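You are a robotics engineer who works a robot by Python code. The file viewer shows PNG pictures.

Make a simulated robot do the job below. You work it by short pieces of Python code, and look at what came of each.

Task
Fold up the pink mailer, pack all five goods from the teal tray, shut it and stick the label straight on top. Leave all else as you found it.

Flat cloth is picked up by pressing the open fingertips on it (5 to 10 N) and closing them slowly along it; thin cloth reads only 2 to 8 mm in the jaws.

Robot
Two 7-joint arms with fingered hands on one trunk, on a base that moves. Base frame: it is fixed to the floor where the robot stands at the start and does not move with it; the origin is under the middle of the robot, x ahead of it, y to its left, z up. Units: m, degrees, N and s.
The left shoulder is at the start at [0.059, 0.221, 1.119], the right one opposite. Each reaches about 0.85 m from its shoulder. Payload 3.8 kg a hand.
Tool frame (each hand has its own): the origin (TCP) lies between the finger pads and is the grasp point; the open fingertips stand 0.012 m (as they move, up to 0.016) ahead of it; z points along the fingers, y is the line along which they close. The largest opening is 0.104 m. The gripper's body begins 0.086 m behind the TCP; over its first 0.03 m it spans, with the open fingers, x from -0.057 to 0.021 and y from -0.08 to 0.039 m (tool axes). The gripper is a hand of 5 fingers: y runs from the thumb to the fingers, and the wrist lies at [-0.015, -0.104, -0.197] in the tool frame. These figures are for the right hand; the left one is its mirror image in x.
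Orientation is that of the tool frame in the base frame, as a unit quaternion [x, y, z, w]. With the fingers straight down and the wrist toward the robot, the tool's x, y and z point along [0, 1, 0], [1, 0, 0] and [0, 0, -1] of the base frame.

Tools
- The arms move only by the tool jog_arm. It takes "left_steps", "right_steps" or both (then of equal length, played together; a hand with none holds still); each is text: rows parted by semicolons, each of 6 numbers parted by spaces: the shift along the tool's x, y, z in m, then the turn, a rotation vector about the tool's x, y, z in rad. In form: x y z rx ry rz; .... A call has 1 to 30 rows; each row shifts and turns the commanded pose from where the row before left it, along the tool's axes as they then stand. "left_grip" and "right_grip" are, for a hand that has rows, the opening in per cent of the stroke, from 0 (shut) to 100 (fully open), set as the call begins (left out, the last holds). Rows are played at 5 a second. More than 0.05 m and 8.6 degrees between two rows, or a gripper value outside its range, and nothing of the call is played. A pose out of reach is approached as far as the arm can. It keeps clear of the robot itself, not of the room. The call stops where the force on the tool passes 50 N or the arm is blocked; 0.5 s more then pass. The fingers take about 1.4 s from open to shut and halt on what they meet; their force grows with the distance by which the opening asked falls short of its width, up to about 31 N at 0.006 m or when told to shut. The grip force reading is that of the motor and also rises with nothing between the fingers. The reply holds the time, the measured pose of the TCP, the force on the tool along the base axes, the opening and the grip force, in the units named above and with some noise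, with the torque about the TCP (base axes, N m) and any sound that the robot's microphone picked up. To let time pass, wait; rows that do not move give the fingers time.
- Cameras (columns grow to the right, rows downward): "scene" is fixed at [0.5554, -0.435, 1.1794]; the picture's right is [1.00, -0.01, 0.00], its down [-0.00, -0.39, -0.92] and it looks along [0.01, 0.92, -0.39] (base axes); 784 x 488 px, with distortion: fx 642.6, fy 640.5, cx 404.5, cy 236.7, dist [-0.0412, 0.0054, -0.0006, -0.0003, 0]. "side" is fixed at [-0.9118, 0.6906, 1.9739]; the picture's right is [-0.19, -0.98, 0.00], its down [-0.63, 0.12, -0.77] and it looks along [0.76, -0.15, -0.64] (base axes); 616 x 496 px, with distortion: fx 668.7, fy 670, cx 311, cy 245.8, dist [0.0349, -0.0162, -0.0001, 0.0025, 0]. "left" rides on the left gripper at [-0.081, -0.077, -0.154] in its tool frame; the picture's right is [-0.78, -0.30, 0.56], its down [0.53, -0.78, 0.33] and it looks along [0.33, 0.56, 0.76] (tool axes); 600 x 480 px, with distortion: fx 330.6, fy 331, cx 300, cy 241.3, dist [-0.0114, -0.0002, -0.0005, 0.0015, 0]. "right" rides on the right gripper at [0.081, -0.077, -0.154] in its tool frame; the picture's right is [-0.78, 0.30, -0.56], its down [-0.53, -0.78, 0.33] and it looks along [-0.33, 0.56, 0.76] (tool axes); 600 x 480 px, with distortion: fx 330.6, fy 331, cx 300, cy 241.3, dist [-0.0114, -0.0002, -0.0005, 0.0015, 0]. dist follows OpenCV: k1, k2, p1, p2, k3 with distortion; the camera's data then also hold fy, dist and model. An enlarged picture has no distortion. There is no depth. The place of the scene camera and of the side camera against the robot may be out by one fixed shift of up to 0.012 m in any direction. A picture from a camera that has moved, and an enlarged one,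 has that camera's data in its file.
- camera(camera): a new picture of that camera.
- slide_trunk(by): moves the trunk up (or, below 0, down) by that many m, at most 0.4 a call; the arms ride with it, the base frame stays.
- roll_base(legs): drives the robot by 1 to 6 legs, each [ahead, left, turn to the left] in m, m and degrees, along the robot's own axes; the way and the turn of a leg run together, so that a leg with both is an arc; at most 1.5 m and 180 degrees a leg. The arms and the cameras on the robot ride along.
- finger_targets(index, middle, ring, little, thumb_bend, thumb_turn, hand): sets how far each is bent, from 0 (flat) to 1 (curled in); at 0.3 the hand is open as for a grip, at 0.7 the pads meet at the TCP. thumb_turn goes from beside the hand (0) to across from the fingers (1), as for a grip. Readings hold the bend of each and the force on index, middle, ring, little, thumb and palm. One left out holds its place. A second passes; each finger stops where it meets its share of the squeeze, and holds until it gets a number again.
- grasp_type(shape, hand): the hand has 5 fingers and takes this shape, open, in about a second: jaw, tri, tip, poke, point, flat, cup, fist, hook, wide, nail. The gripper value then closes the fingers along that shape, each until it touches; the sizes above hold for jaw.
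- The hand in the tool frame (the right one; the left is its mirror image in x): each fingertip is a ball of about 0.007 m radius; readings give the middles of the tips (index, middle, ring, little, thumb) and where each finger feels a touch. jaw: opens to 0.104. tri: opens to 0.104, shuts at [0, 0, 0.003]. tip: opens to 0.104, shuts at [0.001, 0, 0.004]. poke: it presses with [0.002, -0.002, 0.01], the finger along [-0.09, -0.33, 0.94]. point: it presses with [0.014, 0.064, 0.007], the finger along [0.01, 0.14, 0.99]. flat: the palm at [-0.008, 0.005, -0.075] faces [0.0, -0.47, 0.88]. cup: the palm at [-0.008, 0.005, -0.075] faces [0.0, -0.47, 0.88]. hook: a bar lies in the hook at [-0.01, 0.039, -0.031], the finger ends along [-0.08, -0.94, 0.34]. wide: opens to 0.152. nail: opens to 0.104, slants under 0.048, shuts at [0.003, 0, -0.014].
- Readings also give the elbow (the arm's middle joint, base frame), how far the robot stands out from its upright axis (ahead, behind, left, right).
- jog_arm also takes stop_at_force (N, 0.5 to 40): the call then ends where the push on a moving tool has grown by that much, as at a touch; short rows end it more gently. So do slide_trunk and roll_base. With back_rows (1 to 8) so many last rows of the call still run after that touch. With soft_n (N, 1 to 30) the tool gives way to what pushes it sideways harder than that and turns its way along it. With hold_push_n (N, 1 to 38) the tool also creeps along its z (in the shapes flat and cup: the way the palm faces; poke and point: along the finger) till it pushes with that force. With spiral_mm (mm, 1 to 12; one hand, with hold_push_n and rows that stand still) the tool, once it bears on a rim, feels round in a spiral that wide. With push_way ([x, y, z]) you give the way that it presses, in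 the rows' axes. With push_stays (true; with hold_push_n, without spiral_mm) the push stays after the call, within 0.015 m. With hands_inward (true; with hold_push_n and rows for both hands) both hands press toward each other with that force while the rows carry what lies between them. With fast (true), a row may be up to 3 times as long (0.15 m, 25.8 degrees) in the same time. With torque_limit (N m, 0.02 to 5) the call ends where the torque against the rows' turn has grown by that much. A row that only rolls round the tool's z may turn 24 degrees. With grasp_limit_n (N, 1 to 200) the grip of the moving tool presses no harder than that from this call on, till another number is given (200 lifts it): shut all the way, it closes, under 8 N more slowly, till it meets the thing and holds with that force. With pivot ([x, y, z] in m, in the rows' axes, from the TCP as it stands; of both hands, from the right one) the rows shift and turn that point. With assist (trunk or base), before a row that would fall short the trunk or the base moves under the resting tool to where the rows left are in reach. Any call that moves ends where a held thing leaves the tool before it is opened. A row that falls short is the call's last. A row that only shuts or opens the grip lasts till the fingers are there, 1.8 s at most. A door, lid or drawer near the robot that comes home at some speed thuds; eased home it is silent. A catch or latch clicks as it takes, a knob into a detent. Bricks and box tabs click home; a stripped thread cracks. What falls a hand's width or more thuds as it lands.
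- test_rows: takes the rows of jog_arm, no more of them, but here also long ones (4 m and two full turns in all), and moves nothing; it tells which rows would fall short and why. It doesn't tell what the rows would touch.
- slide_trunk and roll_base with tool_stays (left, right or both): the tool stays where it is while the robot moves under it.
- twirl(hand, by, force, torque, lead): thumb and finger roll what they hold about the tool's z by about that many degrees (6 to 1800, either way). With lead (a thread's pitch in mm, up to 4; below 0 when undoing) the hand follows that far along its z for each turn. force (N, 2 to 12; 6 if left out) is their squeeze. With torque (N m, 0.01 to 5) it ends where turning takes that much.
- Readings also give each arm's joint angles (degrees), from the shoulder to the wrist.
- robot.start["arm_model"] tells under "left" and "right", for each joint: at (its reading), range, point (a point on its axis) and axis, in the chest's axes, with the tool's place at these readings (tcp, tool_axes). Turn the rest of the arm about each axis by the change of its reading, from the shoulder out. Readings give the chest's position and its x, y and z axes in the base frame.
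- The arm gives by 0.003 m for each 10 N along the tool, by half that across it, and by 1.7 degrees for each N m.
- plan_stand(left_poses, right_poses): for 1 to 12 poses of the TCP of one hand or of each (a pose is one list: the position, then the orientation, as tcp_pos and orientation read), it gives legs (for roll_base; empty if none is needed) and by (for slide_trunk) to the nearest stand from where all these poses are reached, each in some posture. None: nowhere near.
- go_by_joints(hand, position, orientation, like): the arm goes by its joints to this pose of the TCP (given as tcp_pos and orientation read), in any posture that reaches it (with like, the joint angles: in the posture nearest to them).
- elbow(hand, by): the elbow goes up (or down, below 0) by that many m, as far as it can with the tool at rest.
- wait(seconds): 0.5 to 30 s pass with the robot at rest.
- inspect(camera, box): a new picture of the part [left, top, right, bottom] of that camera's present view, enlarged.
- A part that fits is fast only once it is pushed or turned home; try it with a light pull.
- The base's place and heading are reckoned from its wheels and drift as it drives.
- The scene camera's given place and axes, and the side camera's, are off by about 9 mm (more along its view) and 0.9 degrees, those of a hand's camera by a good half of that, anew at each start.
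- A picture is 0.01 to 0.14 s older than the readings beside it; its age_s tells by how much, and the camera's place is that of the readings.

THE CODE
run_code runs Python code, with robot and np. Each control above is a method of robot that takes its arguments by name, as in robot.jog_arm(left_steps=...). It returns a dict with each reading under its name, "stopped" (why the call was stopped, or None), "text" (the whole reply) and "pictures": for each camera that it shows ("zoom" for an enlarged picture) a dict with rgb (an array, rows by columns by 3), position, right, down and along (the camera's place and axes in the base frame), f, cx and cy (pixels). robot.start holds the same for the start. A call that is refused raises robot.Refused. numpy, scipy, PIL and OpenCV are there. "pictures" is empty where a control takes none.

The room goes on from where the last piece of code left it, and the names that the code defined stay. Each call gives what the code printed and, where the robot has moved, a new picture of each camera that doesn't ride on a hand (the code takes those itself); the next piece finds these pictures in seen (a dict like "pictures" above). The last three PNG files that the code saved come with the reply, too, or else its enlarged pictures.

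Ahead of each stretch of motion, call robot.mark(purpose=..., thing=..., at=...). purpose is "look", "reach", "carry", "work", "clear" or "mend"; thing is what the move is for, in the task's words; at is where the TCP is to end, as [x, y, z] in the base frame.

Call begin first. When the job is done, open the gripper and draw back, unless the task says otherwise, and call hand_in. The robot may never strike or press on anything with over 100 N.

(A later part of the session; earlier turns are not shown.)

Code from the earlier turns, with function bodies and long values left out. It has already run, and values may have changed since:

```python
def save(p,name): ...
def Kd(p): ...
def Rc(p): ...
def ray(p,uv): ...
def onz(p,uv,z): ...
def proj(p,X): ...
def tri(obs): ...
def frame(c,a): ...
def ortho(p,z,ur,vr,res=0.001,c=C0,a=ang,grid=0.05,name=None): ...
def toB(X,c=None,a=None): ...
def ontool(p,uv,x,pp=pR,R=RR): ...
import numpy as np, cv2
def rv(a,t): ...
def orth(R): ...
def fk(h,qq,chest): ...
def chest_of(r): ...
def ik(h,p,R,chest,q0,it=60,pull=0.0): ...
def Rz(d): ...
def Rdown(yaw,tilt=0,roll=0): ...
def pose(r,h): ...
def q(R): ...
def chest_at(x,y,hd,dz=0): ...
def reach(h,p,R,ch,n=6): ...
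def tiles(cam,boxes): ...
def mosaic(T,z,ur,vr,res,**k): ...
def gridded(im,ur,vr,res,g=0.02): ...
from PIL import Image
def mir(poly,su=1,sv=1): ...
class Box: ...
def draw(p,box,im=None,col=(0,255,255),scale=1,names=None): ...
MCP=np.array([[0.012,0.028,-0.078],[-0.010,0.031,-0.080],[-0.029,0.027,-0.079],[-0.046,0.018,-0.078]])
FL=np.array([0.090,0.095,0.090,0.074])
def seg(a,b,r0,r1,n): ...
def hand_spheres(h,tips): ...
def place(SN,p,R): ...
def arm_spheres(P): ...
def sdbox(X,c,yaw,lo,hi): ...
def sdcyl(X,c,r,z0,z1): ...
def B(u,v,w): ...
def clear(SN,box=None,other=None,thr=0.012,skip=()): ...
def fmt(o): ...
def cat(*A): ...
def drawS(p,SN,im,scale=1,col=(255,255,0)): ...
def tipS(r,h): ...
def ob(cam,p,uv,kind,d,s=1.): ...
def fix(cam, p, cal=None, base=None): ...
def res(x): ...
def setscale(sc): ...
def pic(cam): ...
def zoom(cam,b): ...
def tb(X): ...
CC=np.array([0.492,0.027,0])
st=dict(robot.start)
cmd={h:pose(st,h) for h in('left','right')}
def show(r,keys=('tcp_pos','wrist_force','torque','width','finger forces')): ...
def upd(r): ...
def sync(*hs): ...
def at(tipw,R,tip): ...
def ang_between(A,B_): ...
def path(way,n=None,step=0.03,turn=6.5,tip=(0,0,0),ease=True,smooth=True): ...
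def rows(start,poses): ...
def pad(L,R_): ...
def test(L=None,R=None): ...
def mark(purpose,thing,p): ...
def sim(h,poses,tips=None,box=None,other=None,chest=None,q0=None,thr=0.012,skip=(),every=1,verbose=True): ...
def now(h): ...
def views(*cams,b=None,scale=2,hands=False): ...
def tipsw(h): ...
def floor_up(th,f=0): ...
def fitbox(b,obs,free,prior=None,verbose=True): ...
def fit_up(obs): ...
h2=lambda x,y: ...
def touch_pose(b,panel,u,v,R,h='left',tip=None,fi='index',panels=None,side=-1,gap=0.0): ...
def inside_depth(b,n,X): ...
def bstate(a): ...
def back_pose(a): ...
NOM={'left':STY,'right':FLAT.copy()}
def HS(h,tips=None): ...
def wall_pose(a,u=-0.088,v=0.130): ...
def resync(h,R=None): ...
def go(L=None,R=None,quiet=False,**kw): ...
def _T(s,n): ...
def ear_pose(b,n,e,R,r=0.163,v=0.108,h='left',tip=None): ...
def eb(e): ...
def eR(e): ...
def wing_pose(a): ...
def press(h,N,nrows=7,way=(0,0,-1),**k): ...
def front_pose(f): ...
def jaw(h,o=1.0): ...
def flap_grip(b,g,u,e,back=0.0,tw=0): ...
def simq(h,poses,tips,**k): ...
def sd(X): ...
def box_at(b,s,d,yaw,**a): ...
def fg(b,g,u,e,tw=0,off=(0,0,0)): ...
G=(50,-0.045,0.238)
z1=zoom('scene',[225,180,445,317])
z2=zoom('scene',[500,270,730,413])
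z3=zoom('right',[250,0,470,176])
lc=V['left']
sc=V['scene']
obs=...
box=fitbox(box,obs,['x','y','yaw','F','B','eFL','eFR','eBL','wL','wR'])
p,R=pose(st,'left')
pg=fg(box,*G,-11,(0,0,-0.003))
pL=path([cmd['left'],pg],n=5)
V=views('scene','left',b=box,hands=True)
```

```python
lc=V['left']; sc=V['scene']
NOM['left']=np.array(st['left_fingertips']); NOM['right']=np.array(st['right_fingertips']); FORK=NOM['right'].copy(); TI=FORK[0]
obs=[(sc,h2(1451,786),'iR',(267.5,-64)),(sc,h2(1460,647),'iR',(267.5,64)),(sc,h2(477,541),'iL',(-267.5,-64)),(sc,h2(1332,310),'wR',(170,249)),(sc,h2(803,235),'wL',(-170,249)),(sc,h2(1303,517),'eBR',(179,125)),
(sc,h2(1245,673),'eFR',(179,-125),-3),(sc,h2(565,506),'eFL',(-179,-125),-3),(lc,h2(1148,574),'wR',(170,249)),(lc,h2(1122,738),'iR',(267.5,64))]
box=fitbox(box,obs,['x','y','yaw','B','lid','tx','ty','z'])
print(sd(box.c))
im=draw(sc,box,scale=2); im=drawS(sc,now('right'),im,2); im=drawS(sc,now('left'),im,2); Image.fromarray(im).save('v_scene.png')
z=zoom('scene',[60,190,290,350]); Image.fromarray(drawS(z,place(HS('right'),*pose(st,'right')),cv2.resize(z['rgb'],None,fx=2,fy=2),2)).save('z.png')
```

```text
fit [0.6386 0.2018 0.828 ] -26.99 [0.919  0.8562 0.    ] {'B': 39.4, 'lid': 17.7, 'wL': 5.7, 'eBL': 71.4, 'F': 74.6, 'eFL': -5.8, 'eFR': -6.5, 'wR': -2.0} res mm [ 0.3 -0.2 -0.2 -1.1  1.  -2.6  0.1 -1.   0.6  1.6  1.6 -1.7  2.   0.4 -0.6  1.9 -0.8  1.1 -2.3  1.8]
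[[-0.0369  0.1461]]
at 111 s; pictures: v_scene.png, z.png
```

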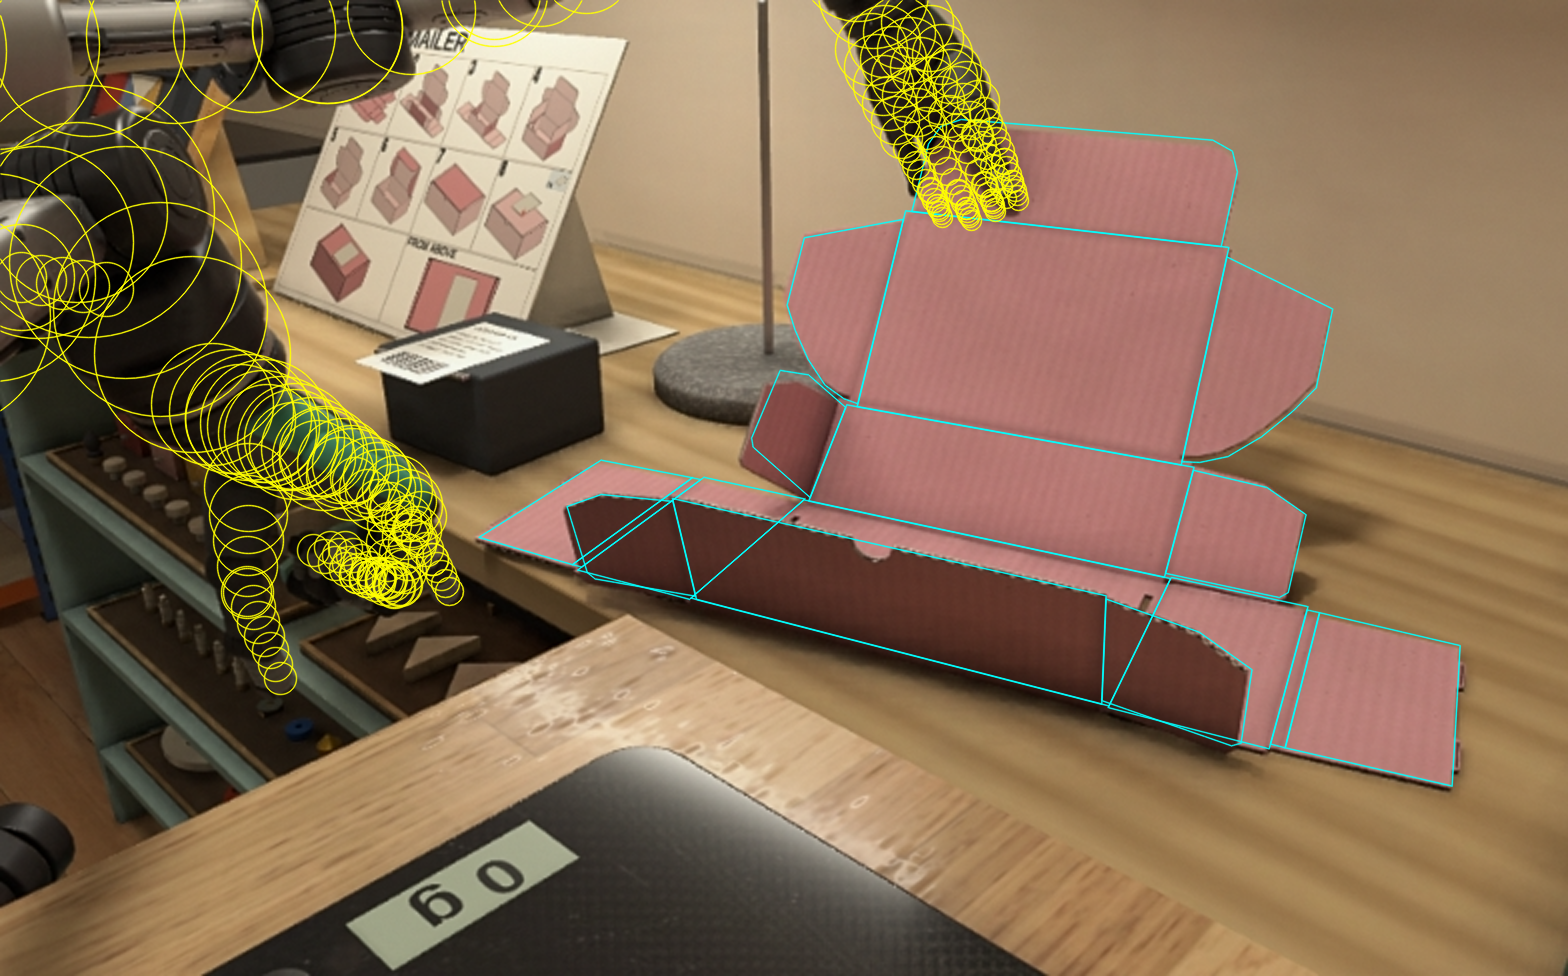

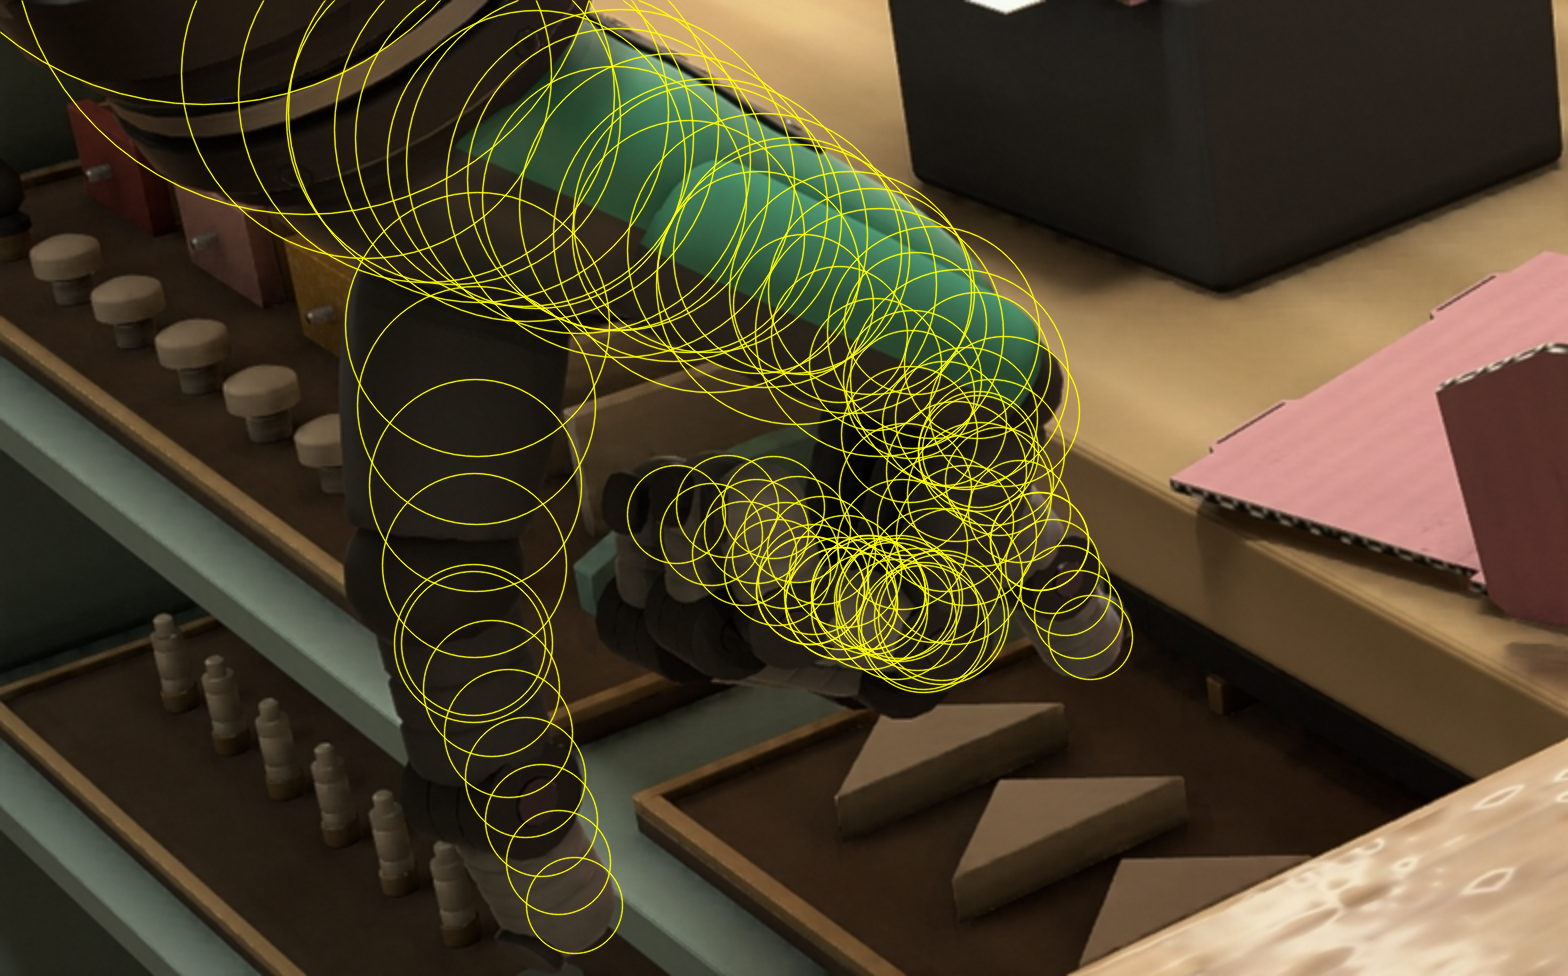

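```python
def hand_spheres(h,tips):
    tips=np.array(tips,float)*([1,1,1] if h=='right' else [-1,1,1]); S=[];N=[]
    def add(n,s): S.append(s); N.extend([n]*len(s))
    for i,n in enumerate(['index','middle','ring','little']):
        m,t=MCP[i],tips[i]; d=t-m; L=np.linalg.norm(d); nrm=np.array([0,d[2],-d[1]]); nrm/=np.linalg.norm(nrm)
        if t[2]<-0.045 and t[1]<0.02:
            pip=np.array([(m[0]+t[0])/2,m[1]-0.008,m[2]+FL[i]*0.5]); dip=t+[0,0.001,0.021]
        else:
            hgt=np.sqrt(max((FL[i]/2)**2-(L/2)**2,0))*0.85; pip=(m+t)/2+nrm*hgt; dip=(pip+t)/2+nrm*hgt*0.25
        add(n,seg(m,pip,0.0105,0.0095,6)); add(n,seg(pip,dip,0.009,0.008,4)); add(n,seg(dip,t,0.008,0.007,5))
        add('palm',seg(m-[0,0.008,0.006],[m[0]*0.6-0.006,-0.048,-0.122],0.015,0.024,6))
    t=tips[4]; tb=np.array([0.004,-0.030,-0.085]); d=t-tb; L=np.linalg.norm(d)
    nrm=np.array([0,-d[2],d[1]]); nrm/=np.linalg.norm(nrm); hg=np.sqrt(max(0.0475**2-(L/2)**2,0))
    mid=(tb+t)/2+nrm*hg*0.7; ip=tb+0.75*d+nrm*hg*0.75
    add('thumb',seg(tb,mid,0.018,0.012,5)); add('thumb',seg(mid,ip,0.011,0.010,4)); add('thumb',seg(ip,t,0.0095,0.0075,5))
    add('wrist',seg([-0.015,-0.066,-0.146],[-0.015,-0.104,-0.197],0.036,0.042,4))
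    add('cam',seg([0.02,-0.08,-0.165],[0.084,-0.081,-0.160],0.010,0.010,5)); add('cam',np.array([[0.084,-0.081,-0.160,0.021]]))
    S=np.concatenate(S)
    if h=='left': S[:,0]*=-1
    return S,np.array(N)
box.a.update(B=51,lid=1); box.tilt[:]=0; box.c[2]=0.8243
obs2=obs+[(sc,h2(763,383),'eBL',(-179,125)),(sc,h2(741,458),'eBL',(-179,76)),(sc,h2(1192,464),'B',(112.5,142)),(lc,h2(442,878),'B',(-112.5,142))]
for fr in (['x','y','yaw','B','lid'],['x','y','yaw','B','lid','ty','z']):
    bb=fitbox(box,obs2,fr)
box=fitbox(box,obs2,['x','y','yaw','B','lid'],verbose=False)
p,R=pose(st,'left'); Rf,tf=box.T('flap'); print('thumb in flap',((tipsw('left')-tf)@Rf).round(4))
print(np.round(Rf.T@R,2))
Image.fromarray(draw(sc,box,scale=2)).save('v_scene.png')
```

```text
fit [0.6386 0.2032 0.8243] -27.43 [0. 0. 0.] {'B': 50.9, 'lid': 1.2, 'wL': 5.7, 'eBL': 71.4, 'F': 74.6, 'eFL': -5.8, 'eFR': -6.5, 'wR': -2.0} res mm [-0.7 -1.3 -0.5 -0.   3.1  2.  -1.2 -1.6  0.5  4.7  1.1 -3.6 -0.  -1.   0.2  4.7 -1.   2.4 -2.8  2.8  3.   3.2  2.2  3.  -0.5 -1.  -1.2 -1.9]
fit [0.6383 0.2014 0.8266] -27.07 [0.     0.6162 0.    ] {'B': 50.0, 'lid': 2.0, 'wL': 5.7, 'eBL': 71.4, 'F': 74.6, 'eFL': -5.8, 'eFR': -6.5, 'wR': -2.0} res mm [ 0.3 -0.4 -0.5  0.6  1.  -1.2 -0.3 -1.1  0.6  1.9  1.4 -3.4  1.7 -0.6 -0.5  2.2 -0.9  1.5 -3.4  2.6  3.3 -0.1  2.  -0.4 -0.1 -1.2 -0.7  1.4]
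thumb in flap [[-0.0344  0.3071 -0.0073]
 [-0.0486  0.2975 -0.0075]
 [-0.0638  0.2893 -0.008 ]
 [-0.0844  0.2896 -0.0076]
 [-0.0386  0.3015  0.0051]]
[[-0.8  -0.06  0.6 ]
 [-0.6   0.15 -0.78]
 [-0.04 -0.99 -0.16]]
at 111 s; pictures: v_scene.png
```

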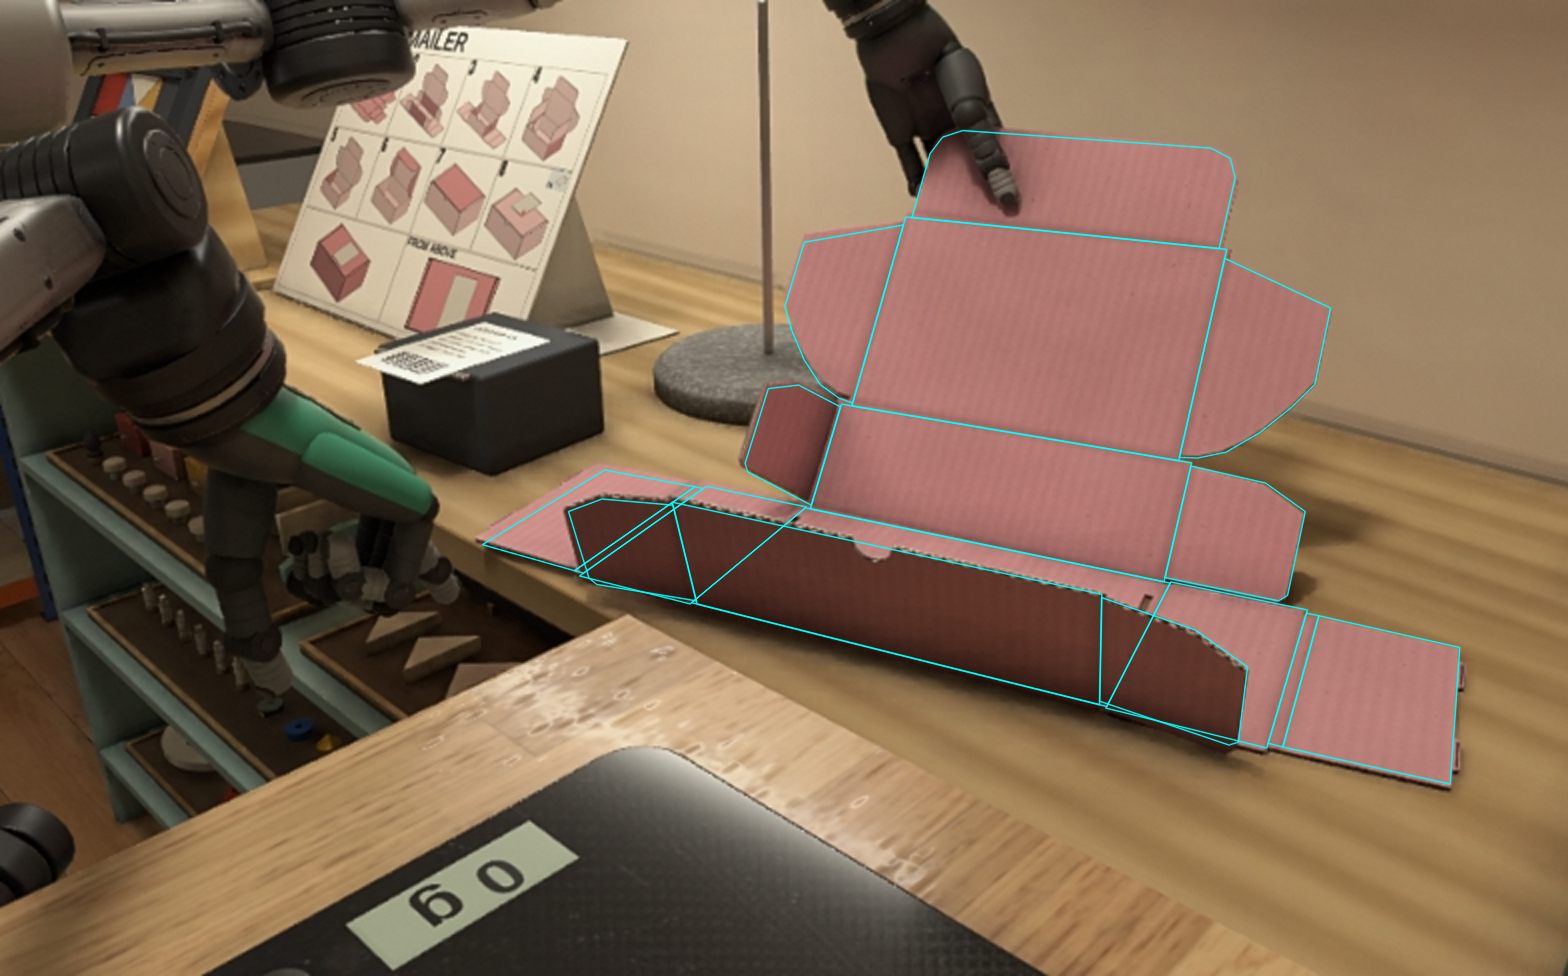

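```python
PIN=np.array([0,-0.004,0.003])
p,R=pose(st,'left'); Rf,tf=bb.T('flap'); GF=(p+R@PIN-tf)@Rf; RFL=Rf.T@R; print(GF)
GF[2]=-0.0015
def Lgrip(b,tw=0,dz=0):
    Rf,tf=b.T('flap'); R=Rf@RFL@rv([1,0,0],np.radians(tw)); return tf+Rf@GF-R@PIN+[0,0,dz],R
bA=box_at(box,-0.050,0.104,-25,B=57,lid=2); bB=box_at(box,-0.053,0.099,-24.5,B=67,lid=2); b1=box_at(box,-0.054,0.098,-24.5,B=78,lid=2)
wL=[cmd['left'],Lgrip(bA,1,0.001),Lgrip(bB,3),Lgrip(b1,5)]
pL=path(wL,step=0.015,turn=4,tip=PIN); print(len(pL))
oL,qL=simq('left',pL,NOM['left'],thr=0.03,other=now('right'))
print(fmt(clear(now('right'),b1,thr=0.04)))
mark('work','pink mailer back wall',pL[-1][0])
r=go(pL,None)
V=views('scene','left','right',b=b1,hands=True)
```

```text
[-0.0403  0.3017 -0.0034]
13
   12   ('q', [95.0, 66.0, -71.0, 110.0, 51.0, -85.0, 121.0], 'elb', [-0.51, 0.04, 0.3])
index/eFL:33
t 114.0 stopped: None
  left {'tcp_pos': [0.6061, 0.3019, 1.0517], 'wrist_force': [-0.4, 0.0, 0.0], 'torque': [0.0, -0.05, 0.0], 'width': 0.0, 'finger forces': [15.9, 4.8, 1.0, 0.0, 21.6, 0.0]}
  right {'tcp_pos': [0.3452, 0.0487, 0.8761], 'wrist_force': [0.7, 0.7, 0.0], 'torque': [0.01, -0.01, 0.0], 'width': 0.0877, 'finger forces': [0.0, 0.0, 0.1, 0.1, 0.0, 0.0]}
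  + left_touch [[-0.0069, -0.0006, 0.0042], [0.0094, -0.0024, 0.0018], [0.0257, -0.0055, 0.0001], None, [-0.0002, -0.0051, 0.0037]]
  + left joints allow a turn about the tool's z of [70.0, -80.0]
  err left [ 1.4 -1.4 -1.2] 1.1 elbow [0.2072, 0.4732, 1.1267] [99.6, 65.6, -74.6, 110.0, 52.5, -85.8, 120.7]
at 114 s; pictures: scene, side, v_scene.png, v_left.png, v_right.png
```

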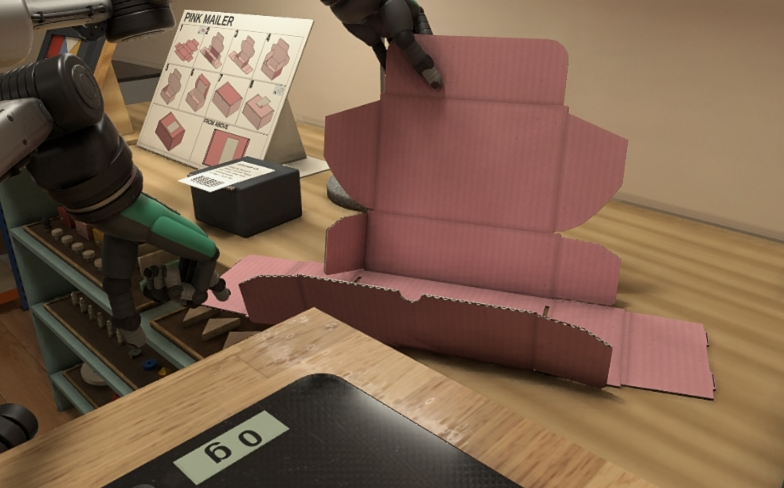

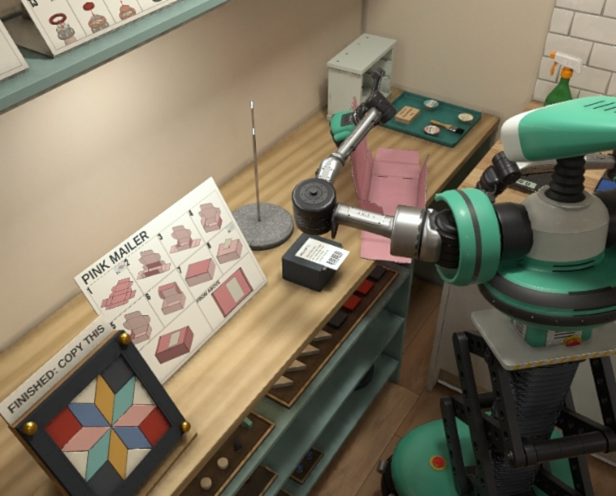

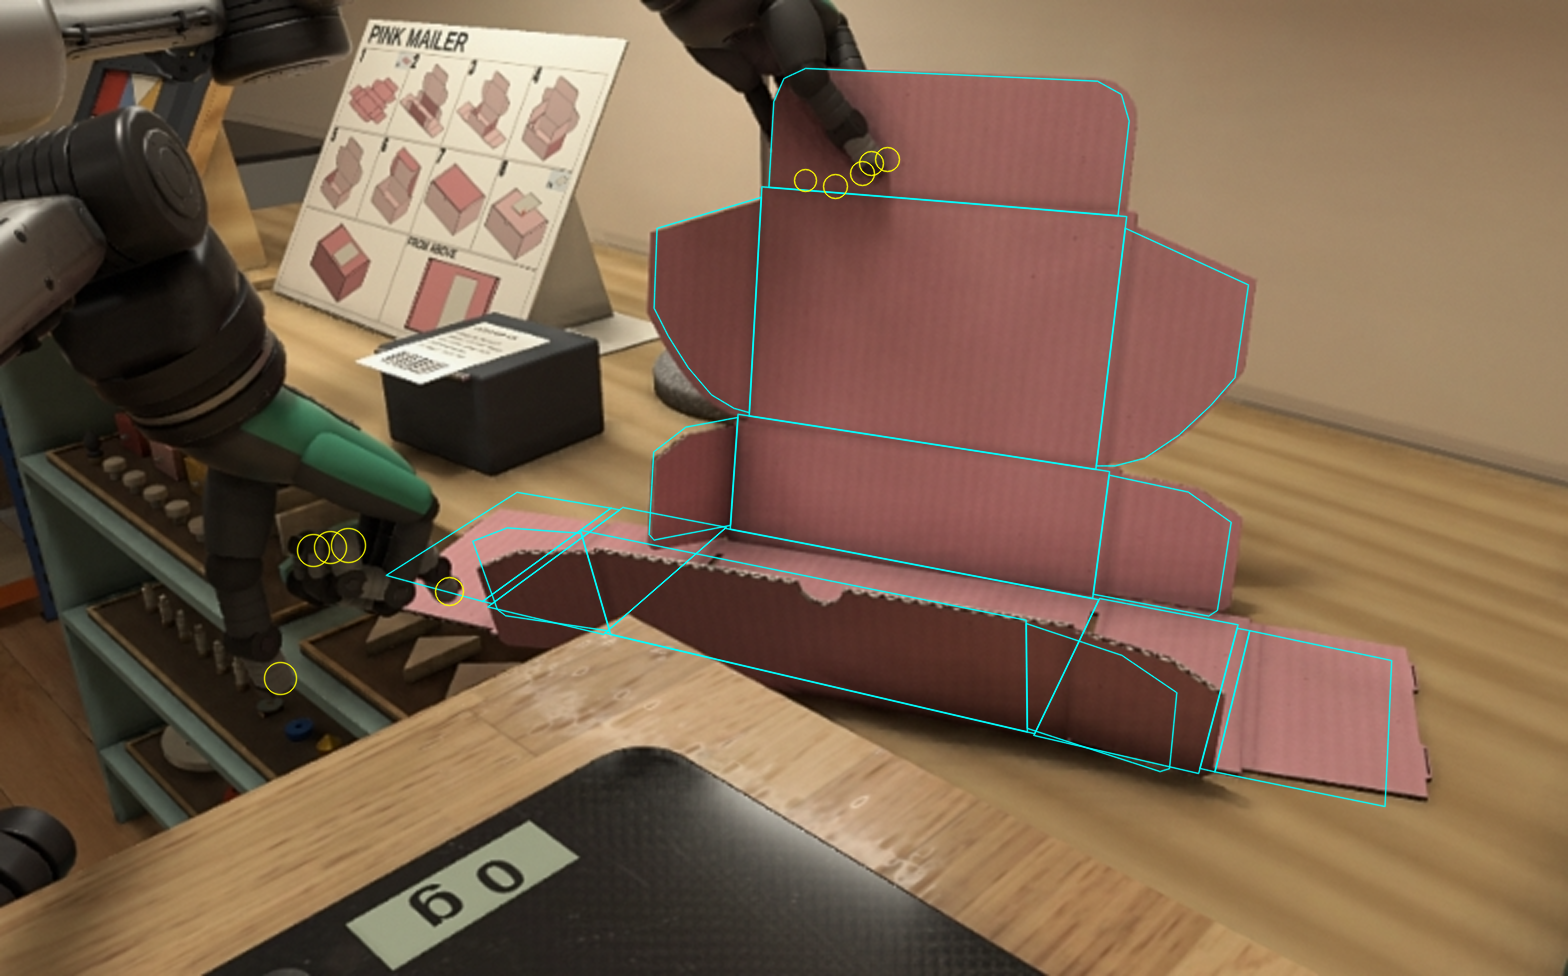

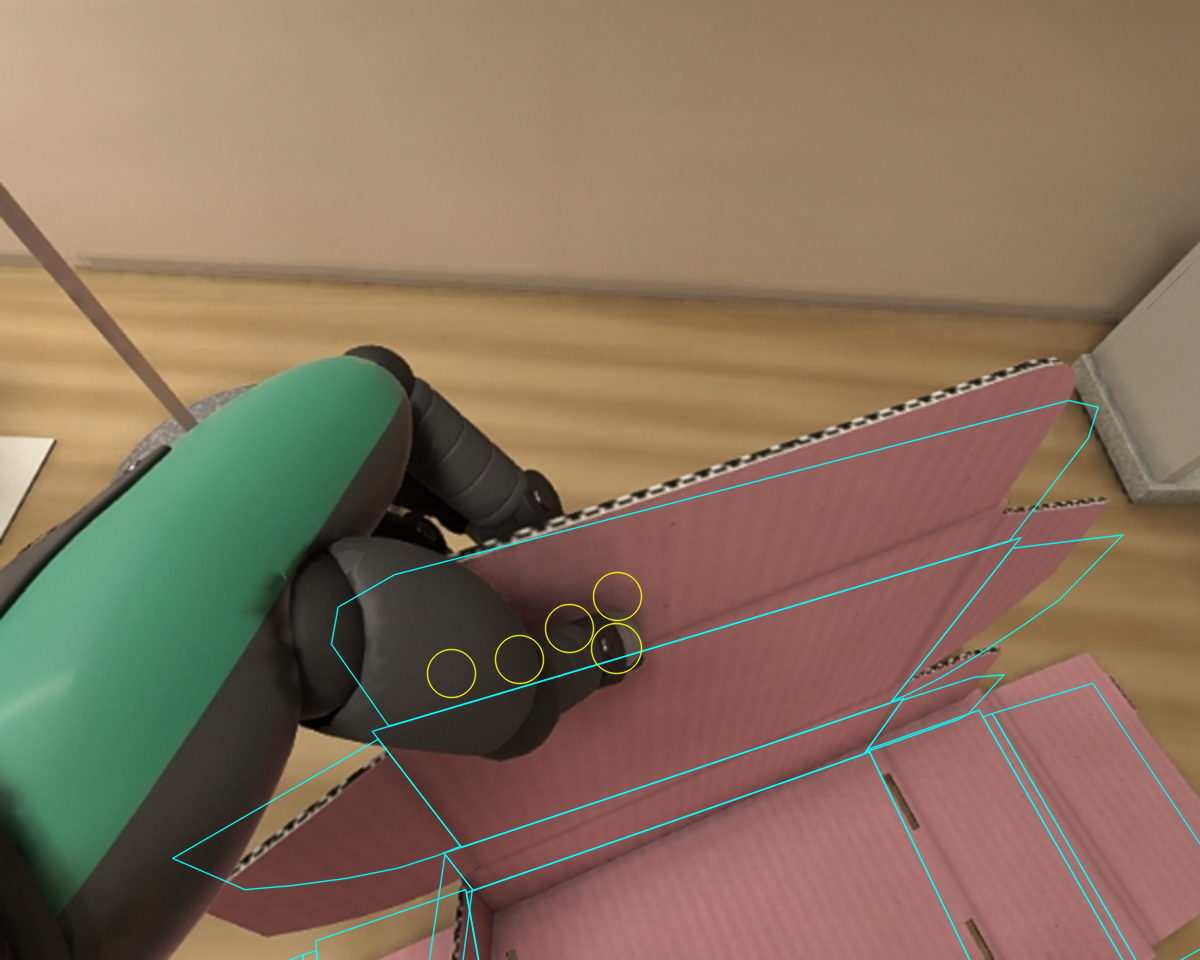

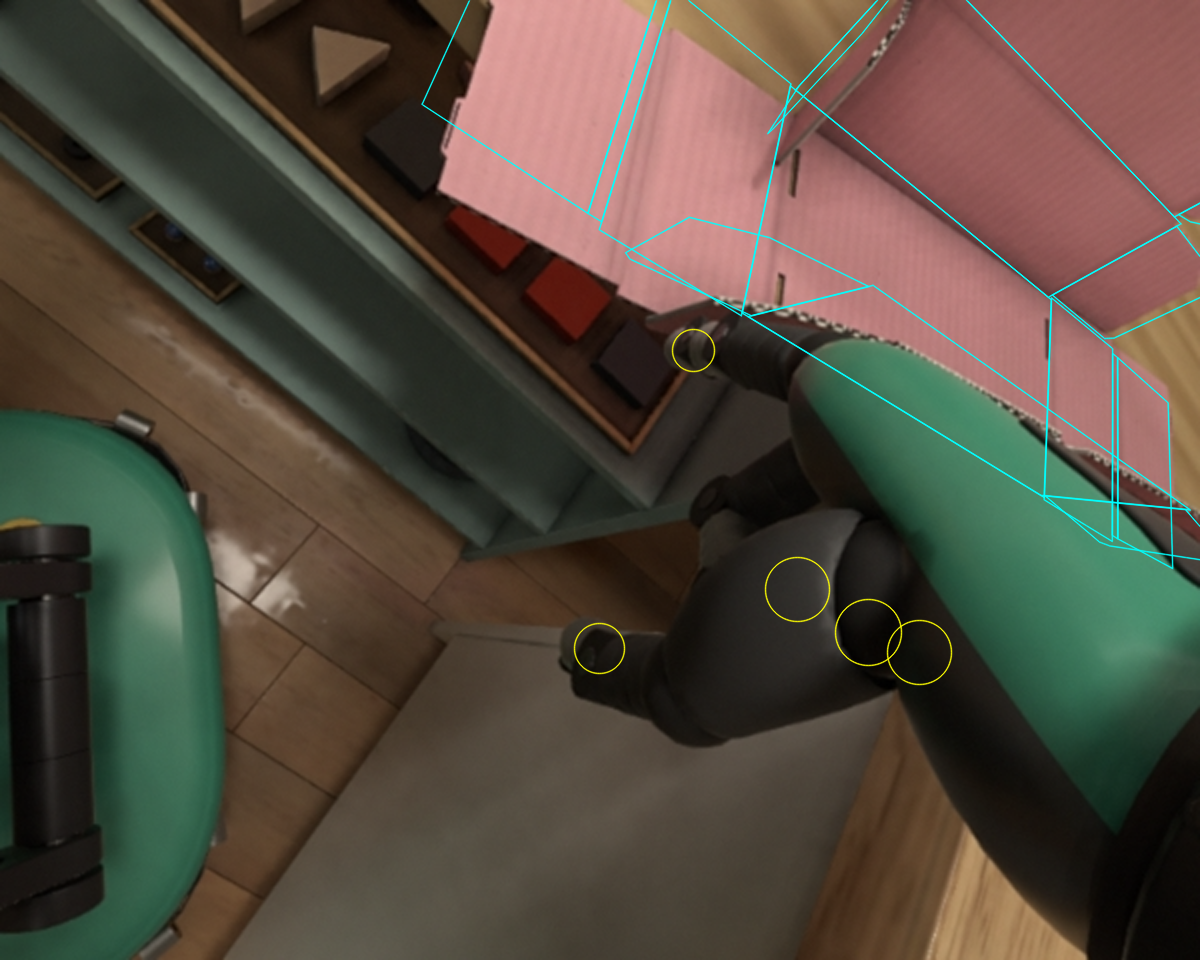

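```python
lc,sc,rc=V['left'],V['scene'],V['right']
obs=[(sc,h2(1427,796),'iR',(267.5,-64)),(sc,h2(1407,647),'iR',(267.5,64)),(sc,h2(1257,280),'wR',(170,249)),(sc,h2(650,233),'wL',(-170,249)),(sc,h2(1242,517),'eBR',(179,125)),
(sc,h2(1221,690),'eFR',(179,-125),-3),(sc,h2(478,568),'eFL',(-179,-125),-3),(lc,h2(1106,503),'wR',(170,249)),(lc,h2(1087,654),'iR',(267.5,64)),(sc,h2(652,458),'eBL',(-179,125)),
(rc,h2(439,190),'iL',(-267.5,-64)),(rc,h2(617,290),'oL',(-190.5,-71)),(rc,h2(675,30),'oL',(-190.5,71)),(rc,h2(716,301),'eFL',(-179,-125),-1.5)]
box=fitbox(b1,obs,['x','y','yaw','B','lid','F','eBL','eFL','tx','ty','z'])
print(sd([box.c,box.P(-0.2725,-0.065,0),box.P(-0.118,-0.071,0)]),box.inv(CC+[0,0,0.91]))
for n,p_ in(('scene',sc),('right',rc),('left',lc)): Image.fromarray(draw(p_,box,scale=2)).save('v_%s.png'%n)
Rf,tf=box.T('flap'); p,R=pose(st,'left'); print((p+R@PIN-tf)@Rf); print(box.inv(tipsw('right')[[0,4]]))
```

```text
fit [0.6025 0.1677 0.8234] -20.2 [ 0.9686 -0.2954  0.    ] {'B': 75.0, 'lid': 2.4, 'wL': 5.7, 'eBL': 67.5, 'F': 79.5, 'eFL': -9.4, 'eFR': -6.5, 'wR': -2.0} res mm [-1.3 -0.2 -1.  -0.6 -1.1 -0.5  0.9  1.4  0.3 -1.4  0.7  0.2  0.6  1.5 -0.6  1.1 -0.2  1.8 -0.1  0.4  1.2 -0.3  1.5  1.4  0.7 -1.2  1.  -0.6]
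[[-0.0409  0.0967]
 [-0.2698 -0.0649]
 [-0.1241 -0.0131]] [[-0.0551 -0.1702  0.0866]]
[-0.0403  0.302  -0.0024]
[[-0.1867 -0.1151  0.0481]
 [-0.2047 -0.2157  0.0534]]
at 114 s; pictures: v_scene.png, v_right.png, v_left.png
```

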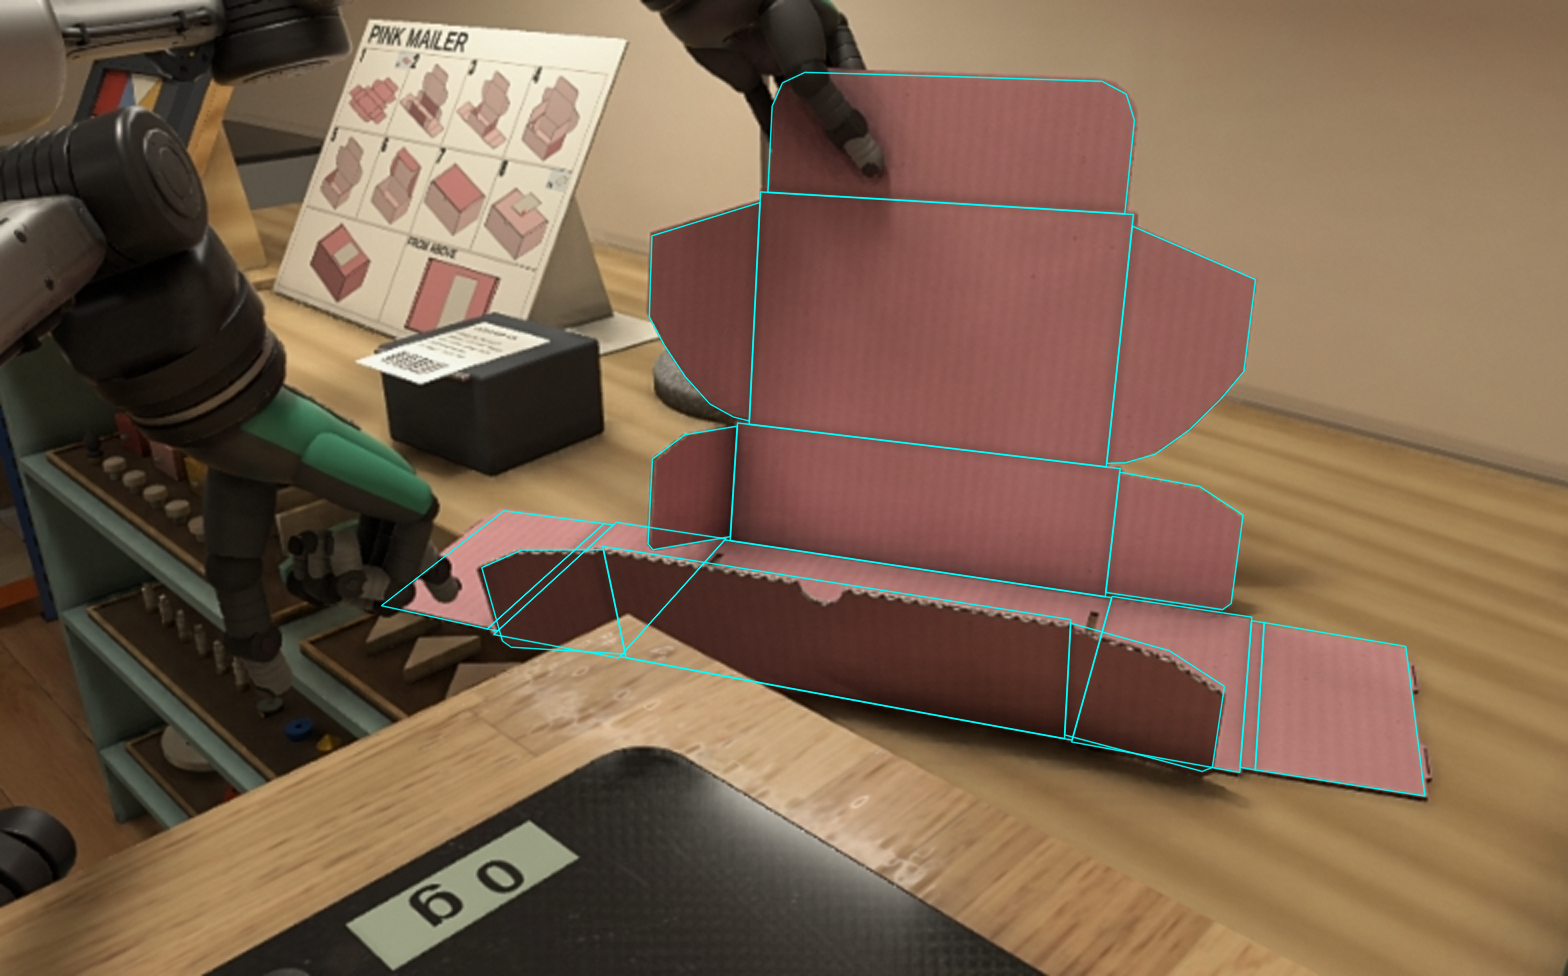

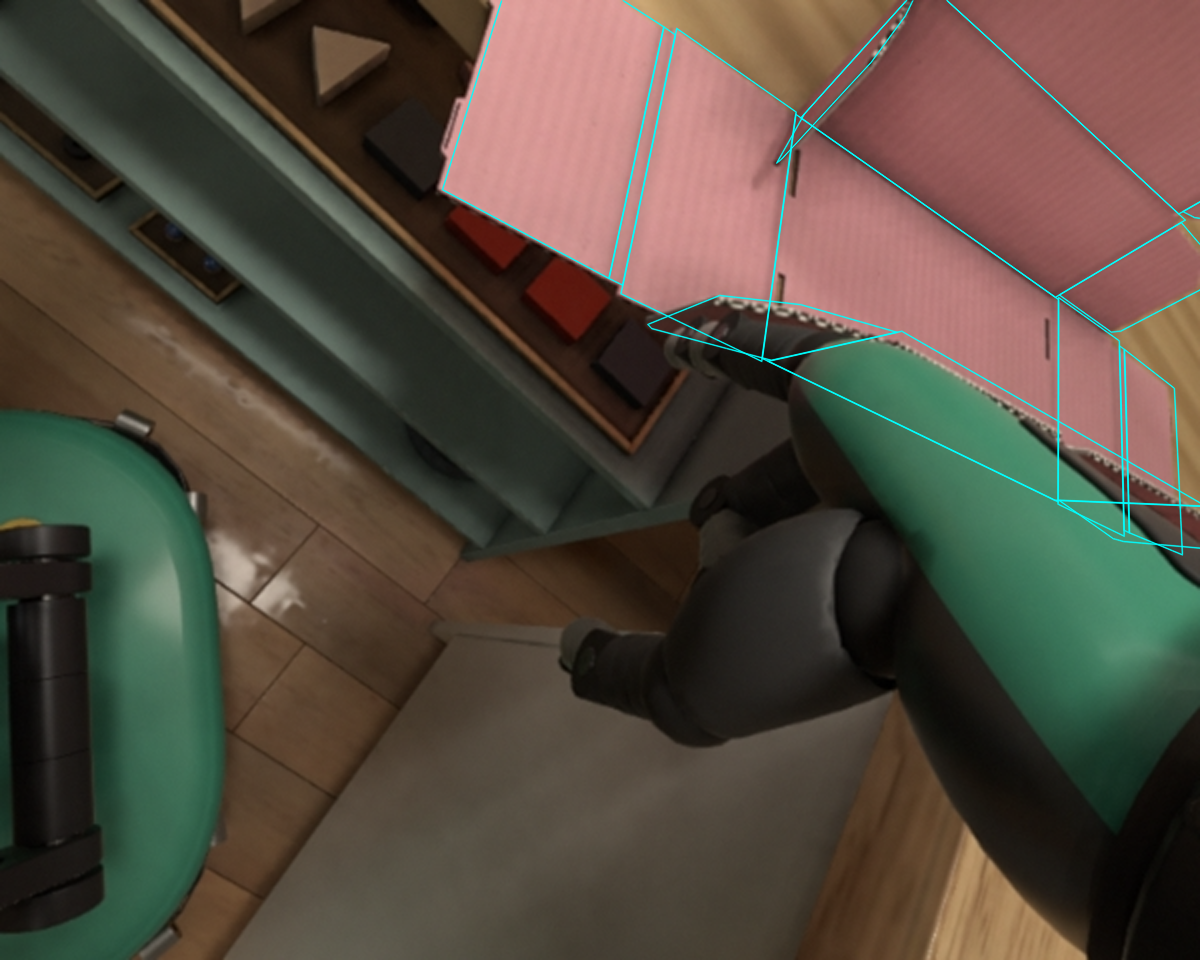

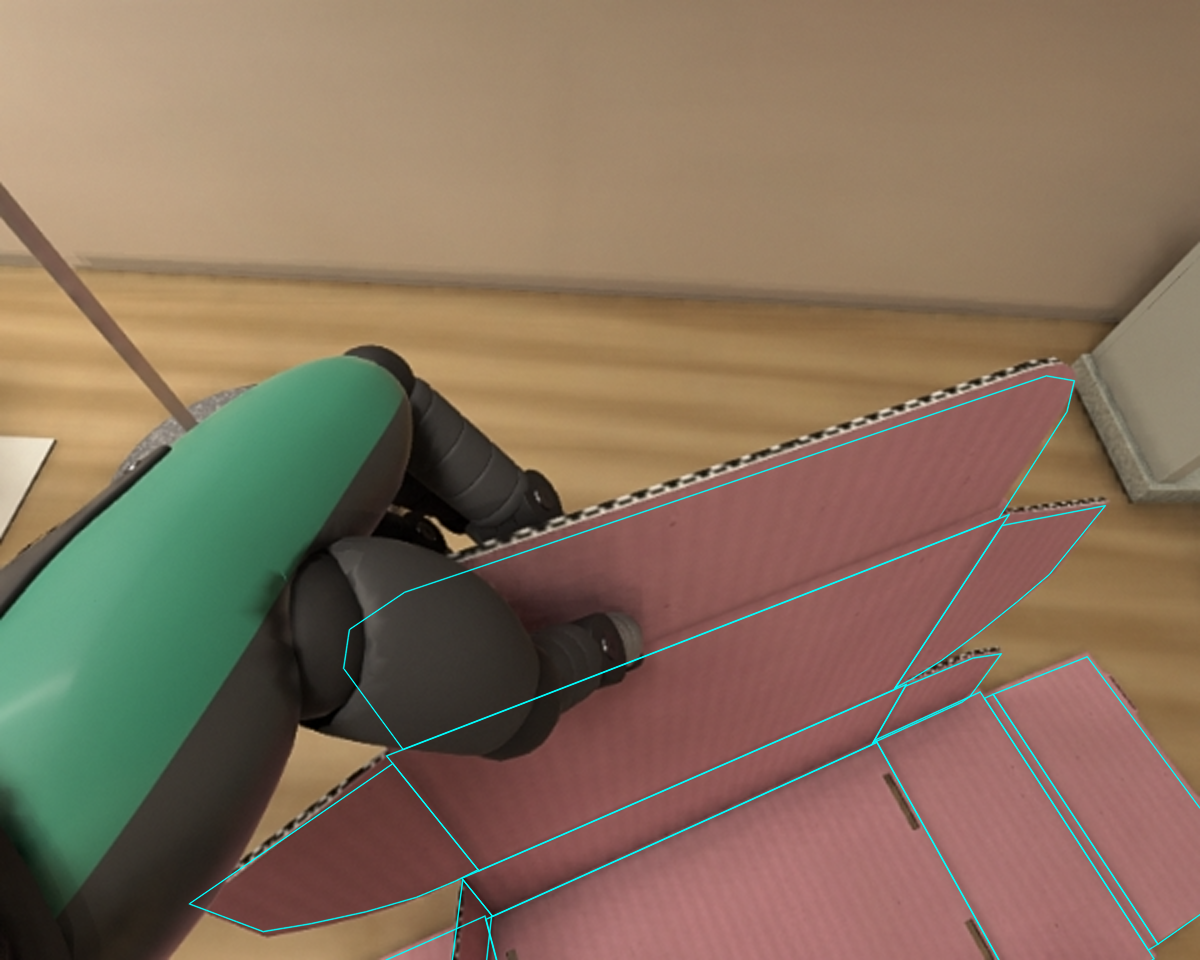

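```python
box.tilt[:]=0; box.c[2]=0.8243; box.a.update(B=75.5,F=78)
b2=box.copy(B=80,lid=3)
Lp=Lgrip(b2,5); Lp=(Lp[0],Rz(0)@rv(box.R[:,0],np.radians(3.5))@cmd['left'][1]); Rf,tf=b2.T('flap'); Lp=(tf+Rf@GF-Lp[1]@PIN,Lp[1])
oL,qL=simq('left',[Lp],NOM['left'],verbose=False); SL=oL[0]
def earR(b,n,e,R,r=0.160,v=0.100,gap=0):
    su=-1 if n[2]=='L' else 1; sv=-1 if n[1]=='F' else 1
    return touch_pose(b.copy(**{n:e}),n,su*r,sv*v,R,h='right',tip=TI,fi='index',panels=[n],side=-1,gap=gap)
KE=[(-9,(72,-15,0)),(25,(72,-20,0)),(60,(72,-26,4)),(90,(72,-31,8)),(115,(72,-35,10)),(135,(72,-37,10))]
qq=np.radians(st['right_joint angles'])
for e,o in KE:
    for sgn in (1,-1):
        R=b2.Rh(o[0],o[1],sgn*o[2]); ps=earR(b2,'eFL',e,R)
        print(e,sgn,b2.inv(ps[0]+R@TI).round(3),end='')
        oo,q2=simq('right',[ps],FORK,box=b2.copy(eFL=e),other=SL,thr=0.02,q0=qq)
    qq=q2
```

```text
-9 1 [[-0.158 -0.094  0.025]]   0  index/eFL:0 ('q', [87.0, 24.0, -86.0, 116.0, -115.0, 77.0, -140.0], 'elb', [-0.09, -0.55, 0.23])
-9 -1 [[-0.158 -0.094  0.025]]   0  index/eFL:0 ('q', [87.0, 24.0, -86.0, 116.0, -115.0, 77.0, -140.0], 'elb', [-0.09, -0.55, 0.23])
25 1 [[-0.16  -0.068  0.03 ]]   0  index/eFL:0 ('q', [89.0, 16.0, -85.0, 106.0, -110.0, 81.0, -142.0], 'elb', [-0.09, -0.5, 0.24])
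25 -1 [[-0.16  -0.068  0.03 ]]   0  index/eFL:0 ('q', [89.0, 16.0, -85.0, 106.0, -110.0, 81.0, -142.0], 'elb', [-0.09, -0.5, 0.24])
60 1 [[-0.149 -0.045  0.035]]   0  index/eFL:0 ring/F:12 ring/eFL:13 middle/eFL:16 middle/F:19 ('q', [91.0, 9.0, -83.0, 92.0, -101.0, 84.0, -150.0], 'elb', [-0.1, -0.47, 0.25])
60 -1 [[-0.146 -0.044  0.036]]   0  index/eFL:0 ring/F:15 ring/eFL:15 middle/eFL:20 ('q', [93.0, 6.0, -85.0, 93.0, -106.0, 87.0, -146.0], 'elb', [-0.1, -0.45, 0.26])
90 1 [[-0.13  -0.032  0.038]]   0  index/eFL:0 middle/eFL:2 middle/F:2 ring/F:3 ring/eFL:9 little/F:14 ('q', [91.0, 4.0, -81.0, 78.0, -95.0, 88.0, -159.0], 'elb', [-0.11, -0.44, 0.26])
90 -1 [[-0.125 -0.032  0.038]]   0  index/eFL:0 middle/eFL:9 middle/F:11 ring/F:12 ring/eFL:14 ('q', [96.0, -1.0, -86.0, 81.0, -104.0, 92.0, -150.0], 'elb', [-0.11, -0.42, 0.28])
115 1 [[-0.108 -0.031  0.038]]   0  index/eFL:0 ring/F:4 middle/F:5 middle/eFL:10 little/F:14 ('q', [92.0, -1.0, -80.0, 65.0, -92.0, 92.0, -166.0], 'elb', [-0.11, -0.42, 0.26])
115 -1 [[-0.104 -0.032  0.038]]   0  index/eFL:0 middle/eFL:9 middle/F:12 ring/F:17 ('q', [98.0, -5.0, -87.0, 73.0, -103.0, 95.0, -155.0], 'elb', [-0.12, -0.4, 0.29])
135 1 [[-0.09  -0.039  0.037]]   0  index/eFL:0 middle/F:3 ring/F:4 little/F:15 middle/eFL:19 ('q', [94.0, -2.0, -81.0, 60.0, -90.0, 93.0, -170.0], 'elb', [-0.12, -0.42, 0.27])
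135 -1 [[-0.09  -0.039  0.037]]   0  index/eFL:0 middle/F:10 middle/eFL:12 ring/F:16 ('q', [98.0, -6.0, -87.0, 69.0, -102.0, 96.0, -158.0], 'elb', [-0.13, -0.4, 0.29])
at 114 s; pictures: none, as the robot has not moved
```

```python
pL=path([cmd['left'],(Lp[0]+[0,0,-0.001],Lp[1]),(Lp[0]+[0,0,-0.006],Lp[1])],n=6,ease=False)
pR=path([cmd['right'],earR(b2,'eFL',-9,b2.Rh(70,-15,0),v=0.106,gap=0.010)],n=6,tip=TI)
mark('work','pink mailer back wall',pL[-1][0])
r=go(pL,pR)
V=views('scene','right',b=b2,hands=True)
```

```text
t 115.6 stopped: None
  left {'tcp_pos': [0.6011, 0.282, 1.0532], 'wrist_force': [-0.4, 1.5, 9.7], 'torque': [-0.05, -0.01, 0.01], 'width': 0.0, 'finger forces': [16.6, 5.5, 1.7, 0.0, 23.3, 0.0]}
  right {'tcp_pos': [0.3695, 0.053, 0.8631], 'wrist_force': [0.2, -0.3, -0.1], 'torque': [-0.04, 0.01, 0.0], 'width': 0.0877, 'finger forces': [0.0, 0.0, 0.0, 0.0, 0.0, 0.0]}
  + left_touch [[-0.0059, -0.0016, 0.0041], [0.0091, -0.0028, 0.0021], [0.0262, -0.0042, -0.0002], None, [-0.0007, -0.0049, 0.0032]]
  + left joints allow a turn about the tool's z of [80.0, -70.0]
  + right joints allow a turn about the tool's z of [360.0, -20.0]
  err left [ 0.5 -2.   4.2] 0.5 elbow [0.2153, 0.4725, 1.1253] [99.4, 63.5, -75.1, 113.1, 48.1, -88.9, 123.6]
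  err right [-2.5  1.6  1.1] 0.2 elbow [0.3283, -0.3229, 1.0609] [86.9, 26.1, -85.4, 118.1, -115.0, 78.0, -137.8]
at 116 s; pictures: scene, side, v_scene.png, v_right.png
```

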